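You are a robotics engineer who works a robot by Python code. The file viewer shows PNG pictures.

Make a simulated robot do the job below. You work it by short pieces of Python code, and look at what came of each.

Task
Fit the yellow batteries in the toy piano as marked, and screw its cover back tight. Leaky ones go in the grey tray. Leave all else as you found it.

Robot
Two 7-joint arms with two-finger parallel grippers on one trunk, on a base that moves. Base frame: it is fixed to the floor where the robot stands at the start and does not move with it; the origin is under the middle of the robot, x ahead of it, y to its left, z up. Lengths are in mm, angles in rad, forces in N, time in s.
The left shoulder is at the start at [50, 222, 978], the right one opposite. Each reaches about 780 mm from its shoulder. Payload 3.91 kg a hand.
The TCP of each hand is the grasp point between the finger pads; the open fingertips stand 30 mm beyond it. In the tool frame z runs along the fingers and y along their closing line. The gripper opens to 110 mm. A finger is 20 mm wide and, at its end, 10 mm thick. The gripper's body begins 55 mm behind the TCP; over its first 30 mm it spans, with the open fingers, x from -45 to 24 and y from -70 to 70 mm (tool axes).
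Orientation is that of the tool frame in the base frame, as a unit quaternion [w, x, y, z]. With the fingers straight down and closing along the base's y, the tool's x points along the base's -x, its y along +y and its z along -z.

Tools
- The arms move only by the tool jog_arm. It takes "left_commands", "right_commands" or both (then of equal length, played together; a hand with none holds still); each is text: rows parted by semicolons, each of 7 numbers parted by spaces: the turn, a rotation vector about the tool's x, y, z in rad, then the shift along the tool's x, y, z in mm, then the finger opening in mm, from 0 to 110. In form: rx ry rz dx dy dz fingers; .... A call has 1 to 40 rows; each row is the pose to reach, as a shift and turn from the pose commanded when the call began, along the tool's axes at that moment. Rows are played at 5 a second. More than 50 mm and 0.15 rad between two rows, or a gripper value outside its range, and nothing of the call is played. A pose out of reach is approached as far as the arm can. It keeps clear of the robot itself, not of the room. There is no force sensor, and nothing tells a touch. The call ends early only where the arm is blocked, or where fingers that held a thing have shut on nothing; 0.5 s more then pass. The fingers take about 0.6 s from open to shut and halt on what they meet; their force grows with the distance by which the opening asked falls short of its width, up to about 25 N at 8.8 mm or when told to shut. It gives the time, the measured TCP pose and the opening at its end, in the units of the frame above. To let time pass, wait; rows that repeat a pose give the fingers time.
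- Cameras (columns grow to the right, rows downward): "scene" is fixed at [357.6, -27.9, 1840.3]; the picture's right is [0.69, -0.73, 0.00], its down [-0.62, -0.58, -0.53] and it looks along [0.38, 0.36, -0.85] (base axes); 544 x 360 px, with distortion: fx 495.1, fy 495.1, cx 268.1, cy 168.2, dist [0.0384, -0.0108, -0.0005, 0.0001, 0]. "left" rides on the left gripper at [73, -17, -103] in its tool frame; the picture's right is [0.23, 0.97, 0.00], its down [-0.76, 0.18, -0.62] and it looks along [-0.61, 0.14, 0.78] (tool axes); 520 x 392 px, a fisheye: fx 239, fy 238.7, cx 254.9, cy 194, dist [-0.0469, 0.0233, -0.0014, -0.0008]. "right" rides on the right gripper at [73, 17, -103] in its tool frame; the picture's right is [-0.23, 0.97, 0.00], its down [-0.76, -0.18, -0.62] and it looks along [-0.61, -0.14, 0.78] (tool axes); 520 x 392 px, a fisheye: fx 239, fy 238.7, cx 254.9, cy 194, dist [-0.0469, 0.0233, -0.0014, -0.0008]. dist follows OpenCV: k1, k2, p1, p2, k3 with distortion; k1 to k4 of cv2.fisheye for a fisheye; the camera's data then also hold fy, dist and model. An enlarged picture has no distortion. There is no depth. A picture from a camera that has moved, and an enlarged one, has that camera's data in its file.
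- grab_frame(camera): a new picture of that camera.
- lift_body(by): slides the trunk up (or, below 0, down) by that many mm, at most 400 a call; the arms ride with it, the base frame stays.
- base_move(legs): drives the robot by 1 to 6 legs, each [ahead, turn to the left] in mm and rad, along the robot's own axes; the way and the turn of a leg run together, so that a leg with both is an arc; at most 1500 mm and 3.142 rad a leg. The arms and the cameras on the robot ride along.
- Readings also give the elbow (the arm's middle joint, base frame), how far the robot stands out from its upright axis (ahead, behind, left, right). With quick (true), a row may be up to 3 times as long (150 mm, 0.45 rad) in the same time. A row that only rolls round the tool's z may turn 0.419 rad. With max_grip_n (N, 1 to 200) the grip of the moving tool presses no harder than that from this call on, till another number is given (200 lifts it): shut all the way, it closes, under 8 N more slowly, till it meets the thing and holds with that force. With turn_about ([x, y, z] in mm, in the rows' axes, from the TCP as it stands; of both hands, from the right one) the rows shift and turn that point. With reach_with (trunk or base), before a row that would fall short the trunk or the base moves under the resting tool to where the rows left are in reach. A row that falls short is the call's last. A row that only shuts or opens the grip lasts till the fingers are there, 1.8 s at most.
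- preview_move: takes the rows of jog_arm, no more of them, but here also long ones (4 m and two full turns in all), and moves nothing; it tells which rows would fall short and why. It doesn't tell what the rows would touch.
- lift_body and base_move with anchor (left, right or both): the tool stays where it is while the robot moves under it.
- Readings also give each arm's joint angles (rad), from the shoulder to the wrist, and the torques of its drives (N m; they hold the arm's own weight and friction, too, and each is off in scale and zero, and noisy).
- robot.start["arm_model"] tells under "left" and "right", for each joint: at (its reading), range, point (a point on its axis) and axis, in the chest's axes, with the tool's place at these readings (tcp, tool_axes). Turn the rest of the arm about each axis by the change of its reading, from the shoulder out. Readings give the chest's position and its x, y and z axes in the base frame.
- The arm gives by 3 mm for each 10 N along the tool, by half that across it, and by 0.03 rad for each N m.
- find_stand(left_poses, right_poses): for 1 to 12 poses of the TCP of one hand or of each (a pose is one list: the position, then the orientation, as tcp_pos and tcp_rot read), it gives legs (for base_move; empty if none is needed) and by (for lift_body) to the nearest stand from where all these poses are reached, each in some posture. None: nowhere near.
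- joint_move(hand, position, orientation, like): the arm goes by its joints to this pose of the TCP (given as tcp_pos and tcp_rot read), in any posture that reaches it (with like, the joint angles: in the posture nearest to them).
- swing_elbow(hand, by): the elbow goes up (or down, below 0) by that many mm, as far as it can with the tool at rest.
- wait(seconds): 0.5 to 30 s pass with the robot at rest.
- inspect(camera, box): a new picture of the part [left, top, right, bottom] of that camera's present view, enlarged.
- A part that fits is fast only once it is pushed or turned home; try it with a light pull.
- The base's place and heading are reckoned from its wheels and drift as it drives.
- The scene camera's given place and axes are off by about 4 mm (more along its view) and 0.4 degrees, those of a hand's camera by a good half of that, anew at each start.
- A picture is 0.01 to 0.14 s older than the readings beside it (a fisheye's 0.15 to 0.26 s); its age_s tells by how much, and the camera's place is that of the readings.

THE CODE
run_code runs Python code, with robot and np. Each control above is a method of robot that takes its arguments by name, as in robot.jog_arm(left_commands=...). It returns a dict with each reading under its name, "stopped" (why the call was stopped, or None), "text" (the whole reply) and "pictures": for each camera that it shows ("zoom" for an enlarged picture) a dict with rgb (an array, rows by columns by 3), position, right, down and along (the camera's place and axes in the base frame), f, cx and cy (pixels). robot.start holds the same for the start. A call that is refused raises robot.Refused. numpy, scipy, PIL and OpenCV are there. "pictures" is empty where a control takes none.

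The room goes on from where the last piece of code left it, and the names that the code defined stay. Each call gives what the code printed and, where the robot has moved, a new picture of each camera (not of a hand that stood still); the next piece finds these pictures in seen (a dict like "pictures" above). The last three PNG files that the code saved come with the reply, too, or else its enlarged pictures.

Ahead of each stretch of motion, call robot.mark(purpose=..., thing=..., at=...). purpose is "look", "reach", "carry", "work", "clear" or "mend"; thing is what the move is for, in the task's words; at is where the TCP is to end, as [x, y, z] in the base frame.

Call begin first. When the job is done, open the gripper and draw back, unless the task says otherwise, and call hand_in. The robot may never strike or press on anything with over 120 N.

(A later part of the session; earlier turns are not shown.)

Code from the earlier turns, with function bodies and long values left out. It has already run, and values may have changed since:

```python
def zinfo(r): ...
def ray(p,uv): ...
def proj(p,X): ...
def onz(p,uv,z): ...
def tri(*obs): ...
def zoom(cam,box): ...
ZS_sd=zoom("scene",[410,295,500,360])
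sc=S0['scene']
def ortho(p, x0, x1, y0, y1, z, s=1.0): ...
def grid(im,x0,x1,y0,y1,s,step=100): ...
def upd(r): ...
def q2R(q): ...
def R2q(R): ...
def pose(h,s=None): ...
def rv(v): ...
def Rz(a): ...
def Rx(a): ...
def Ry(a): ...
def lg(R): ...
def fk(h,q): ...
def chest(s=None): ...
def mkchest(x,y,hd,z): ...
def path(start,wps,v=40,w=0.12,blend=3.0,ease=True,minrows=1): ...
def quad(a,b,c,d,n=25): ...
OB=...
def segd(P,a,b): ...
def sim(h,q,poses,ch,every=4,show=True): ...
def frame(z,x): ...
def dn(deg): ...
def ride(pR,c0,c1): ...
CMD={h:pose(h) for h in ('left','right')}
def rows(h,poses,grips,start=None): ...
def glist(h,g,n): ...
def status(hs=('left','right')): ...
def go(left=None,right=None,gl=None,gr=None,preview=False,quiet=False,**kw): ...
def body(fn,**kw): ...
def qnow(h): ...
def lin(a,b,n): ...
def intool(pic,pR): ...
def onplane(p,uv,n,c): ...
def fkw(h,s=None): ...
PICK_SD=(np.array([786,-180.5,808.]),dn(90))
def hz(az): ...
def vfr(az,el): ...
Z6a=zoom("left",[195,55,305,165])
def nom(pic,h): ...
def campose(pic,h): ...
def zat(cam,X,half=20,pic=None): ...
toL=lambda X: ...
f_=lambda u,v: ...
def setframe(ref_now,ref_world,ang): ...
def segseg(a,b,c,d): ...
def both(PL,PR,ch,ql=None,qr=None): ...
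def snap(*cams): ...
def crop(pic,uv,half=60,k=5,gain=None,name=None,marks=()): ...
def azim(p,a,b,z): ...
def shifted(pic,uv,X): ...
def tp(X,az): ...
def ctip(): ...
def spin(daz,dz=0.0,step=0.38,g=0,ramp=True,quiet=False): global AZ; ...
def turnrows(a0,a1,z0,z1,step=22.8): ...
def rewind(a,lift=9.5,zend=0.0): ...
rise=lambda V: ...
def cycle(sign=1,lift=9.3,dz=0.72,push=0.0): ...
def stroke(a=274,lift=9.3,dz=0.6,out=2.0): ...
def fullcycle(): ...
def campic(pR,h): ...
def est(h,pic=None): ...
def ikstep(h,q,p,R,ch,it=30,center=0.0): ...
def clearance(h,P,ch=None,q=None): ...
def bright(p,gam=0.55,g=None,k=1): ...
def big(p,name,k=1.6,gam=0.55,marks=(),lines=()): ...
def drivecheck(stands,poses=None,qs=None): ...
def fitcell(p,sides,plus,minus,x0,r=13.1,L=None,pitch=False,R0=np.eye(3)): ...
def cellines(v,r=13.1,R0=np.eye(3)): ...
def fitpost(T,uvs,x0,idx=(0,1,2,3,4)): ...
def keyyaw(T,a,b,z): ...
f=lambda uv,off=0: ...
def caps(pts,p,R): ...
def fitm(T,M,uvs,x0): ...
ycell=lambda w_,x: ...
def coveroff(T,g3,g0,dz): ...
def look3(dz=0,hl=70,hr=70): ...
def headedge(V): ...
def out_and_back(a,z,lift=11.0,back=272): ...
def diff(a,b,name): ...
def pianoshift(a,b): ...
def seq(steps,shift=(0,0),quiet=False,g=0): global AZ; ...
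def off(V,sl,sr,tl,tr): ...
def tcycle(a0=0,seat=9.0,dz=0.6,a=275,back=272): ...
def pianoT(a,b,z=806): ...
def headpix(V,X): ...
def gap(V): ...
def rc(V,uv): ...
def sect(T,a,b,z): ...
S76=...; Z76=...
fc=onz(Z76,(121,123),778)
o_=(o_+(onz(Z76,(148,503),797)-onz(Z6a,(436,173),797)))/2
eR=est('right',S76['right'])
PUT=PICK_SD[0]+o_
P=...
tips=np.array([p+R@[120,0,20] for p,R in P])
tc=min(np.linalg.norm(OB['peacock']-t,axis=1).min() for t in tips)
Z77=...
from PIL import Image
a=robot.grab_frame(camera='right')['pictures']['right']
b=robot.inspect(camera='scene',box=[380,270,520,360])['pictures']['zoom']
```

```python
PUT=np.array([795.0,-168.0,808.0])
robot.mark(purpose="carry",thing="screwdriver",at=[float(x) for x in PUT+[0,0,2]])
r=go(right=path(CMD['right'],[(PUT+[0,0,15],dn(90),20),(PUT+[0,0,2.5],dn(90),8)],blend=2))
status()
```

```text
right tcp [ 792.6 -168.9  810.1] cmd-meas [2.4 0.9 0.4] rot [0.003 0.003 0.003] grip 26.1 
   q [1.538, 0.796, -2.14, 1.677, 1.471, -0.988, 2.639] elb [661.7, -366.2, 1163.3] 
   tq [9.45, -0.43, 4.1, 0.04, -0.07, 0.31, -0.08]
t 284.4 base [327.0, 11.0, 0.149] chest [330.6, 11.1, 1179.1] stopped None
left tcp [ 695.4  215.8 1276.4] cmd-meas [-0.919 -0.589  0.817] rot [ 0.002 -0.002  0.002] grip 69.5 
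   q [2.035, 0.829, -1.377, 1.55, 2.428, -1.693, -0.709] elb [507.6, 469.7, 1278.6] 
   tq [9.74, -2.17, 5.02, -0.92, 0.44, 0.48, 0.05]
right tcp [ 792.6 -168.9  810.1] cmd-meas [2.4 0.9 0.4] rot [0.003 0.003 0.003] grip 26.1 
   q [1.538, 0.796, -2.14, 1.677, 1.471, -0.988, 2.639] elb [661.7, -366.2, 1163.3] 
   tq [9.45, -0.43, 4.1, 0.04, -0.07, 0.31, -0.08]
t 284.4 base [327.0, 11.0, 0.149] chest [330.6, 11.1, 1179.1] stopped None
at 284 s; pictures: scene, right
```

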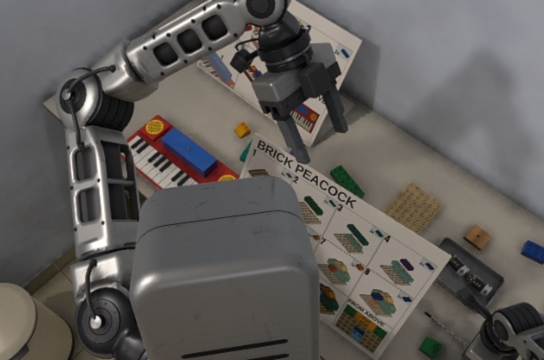

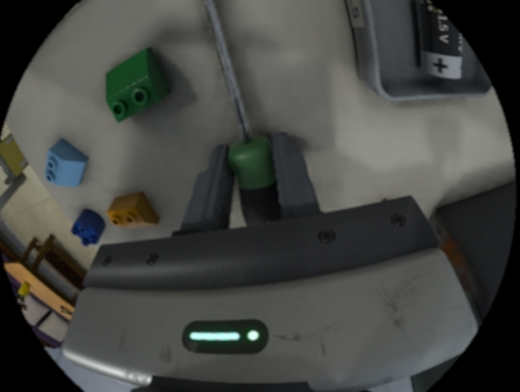

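```python
b=robot.inspect(camera='scene',box=[410,295,500,360])['pictures']['zoom']
c=robot.inspect(camera='right',box=[150,40,370,240])['pictures']['zoom']
```

```text
at 284 s; pictures: 574_zoom.png, 575_zoom.png
```

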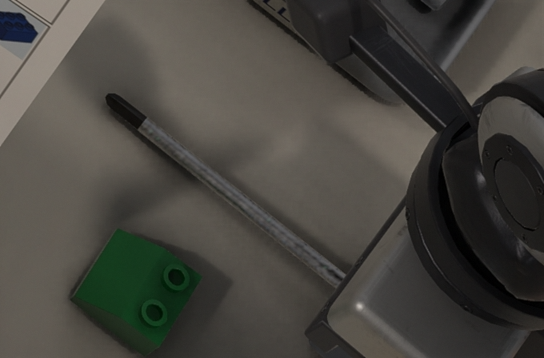

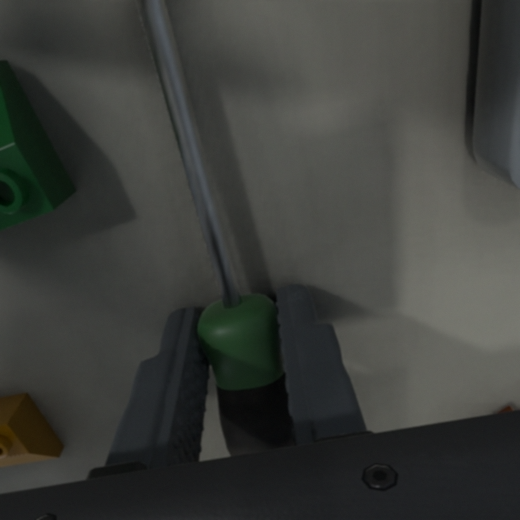

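```python
p0=CMD['right'][0]
P=[CMD['right']]*2+path(CMD['right'],[(p0+[0,0,50],dn(90),20),(np.array([775,-225,980.]),dn(90),40)],blend=10)
print(len(P), clearance('right',P))
for p in P: print(np.round(p[0],1))
```

```text
clearance (29, 'peacock', 'cam', 4) end q [ 1.94  1.12 -2.05  1.95  1.67 -1.38  2.49] elbow [ 588. -439. 1223.] err 0.0
18 29
[ 795.  -168.   810.5]
[ 795.  -168.   810.5]
[ 795.  -168.   811.5]
[ 795.  -168.   814.5]
[ 794.9 -168.2  819.6]
[ 794.4 -169.9  828. ]
[ 793.2 -173.2  839.9]
[ 791.4 -178.1  855.2]
[ 789.5 -183.7  871.9]
[ 787.5 -189.4  888.7]
[ 785.5 -195.   905.4]
[ 783.6 -200.6  922.2]
[ 781.6 -206.3  938.1]
[ 779.6 -211.9  952.1]
[ 777.7 -217.4  964.1]
[ 776.2 -221.6  972.9]
[ 775.3 -224.1  978.2]
[ 775. -225.  980.]
at 284 s; pictures: none, as the robot has not moved
```

```python
P=[CMD['right']]+path(CMD['right'],[(p0+[0,0,50],dn(90),20),(np.array([775,-225,980.]),dn(90),35)],blend=2)
print(len(P), clearance('right',P))
robot.mark(purpose="clear",thing="screwdriver",at=[775,-225,980])
r=go(right=P,gr=56)
```

```text
clearance (26, 'peacock', 'cam', 3) end q [ 1.94  1.12 -2.05  1.95  1.67 -1.38  2.49] elbow [ 588. -439. 1223.] err 0.0
10 26
right tcp [ 773.6 -225.3  978.1] cmd-meas [1.4 0.3 1.9] rot [0.001 0.001 0.003] grip 56.1 
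   q [1.969, 1.119, -2.089, 1.955, 1.67, -1.365, 2.499] elb [588.4, -441.2, 1225.5] 
   tq [8.59, -2.53, 5.67, -0.59, 0.09, 0.01, -0.08]
t 287.0 base [327.1, 11.0, 0.149] chest [331.5, 9.8, 1178.1] stopped None
at 287 s; pictures: scene, right
```

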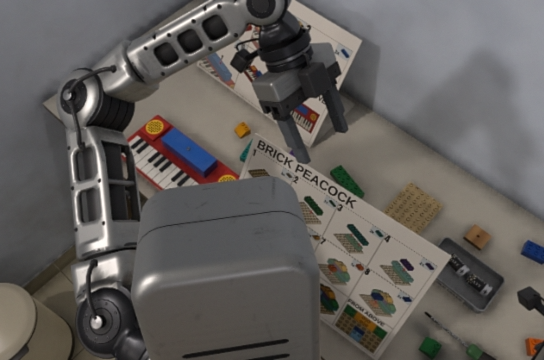

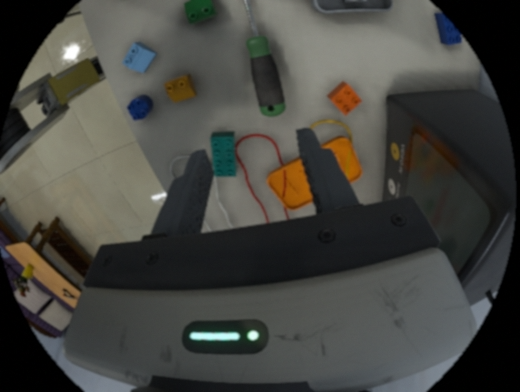

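```python
a=robot.grab_frame(camera='scene')['pictures']['scene']
Image.fromarray(np.vstack([sc['rgb'],a['rgb']])).resize((1088,1440),Image.LANCZOS).save('/tmp/a.png')
b=robot.inspect(camera='scene',box=[120,105,250,195])['pictures']['zoom']
c=robot.inspect(camera='scene',box=[390,230,544,360])['pictures']['zoom']
Image.fromarray(b['rgb']).save('/tmp/b.png');Image.fromarray(c['rgb']).save('/tmp/c.png')
```

```text
at 287 s; pictures: a.png, b.png, c.png
```

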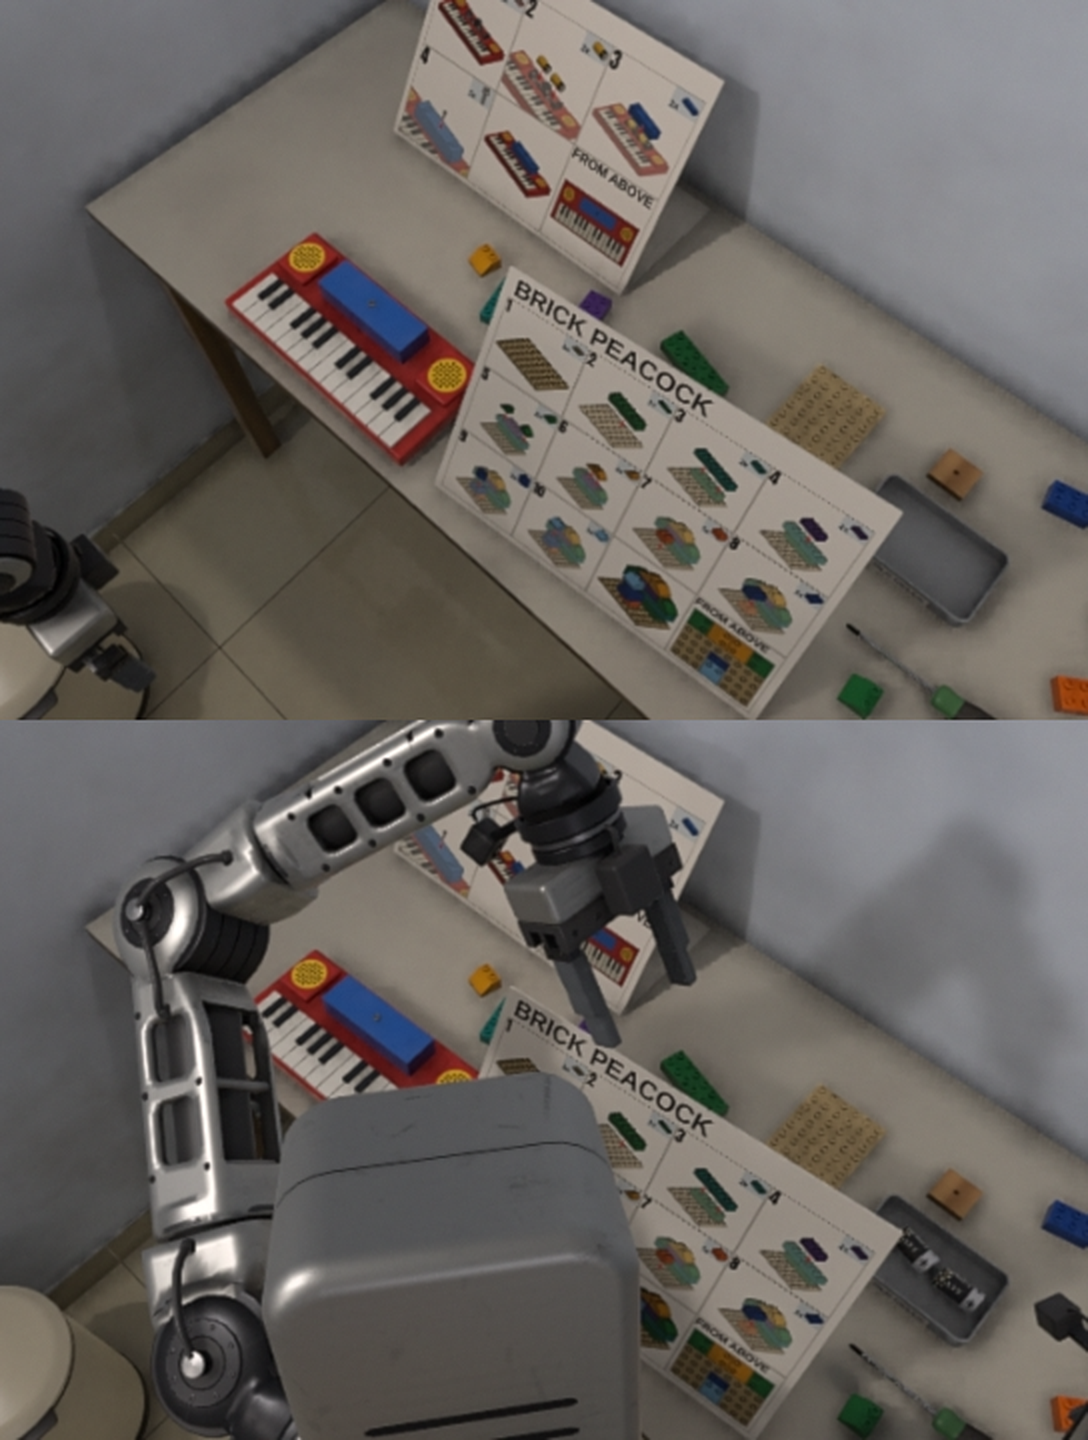

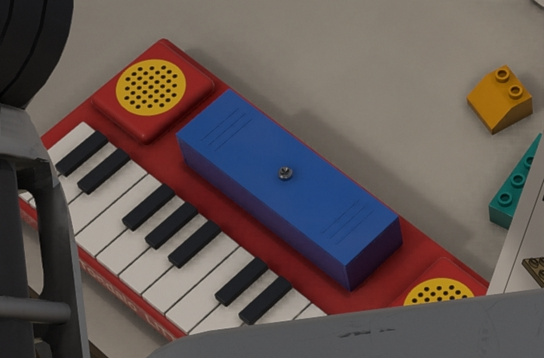

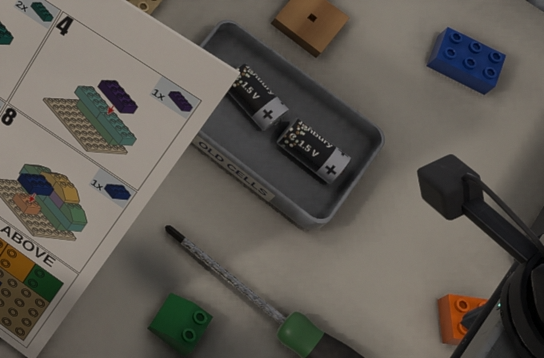

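Request:
hand_in()

```text
Handed in.
```

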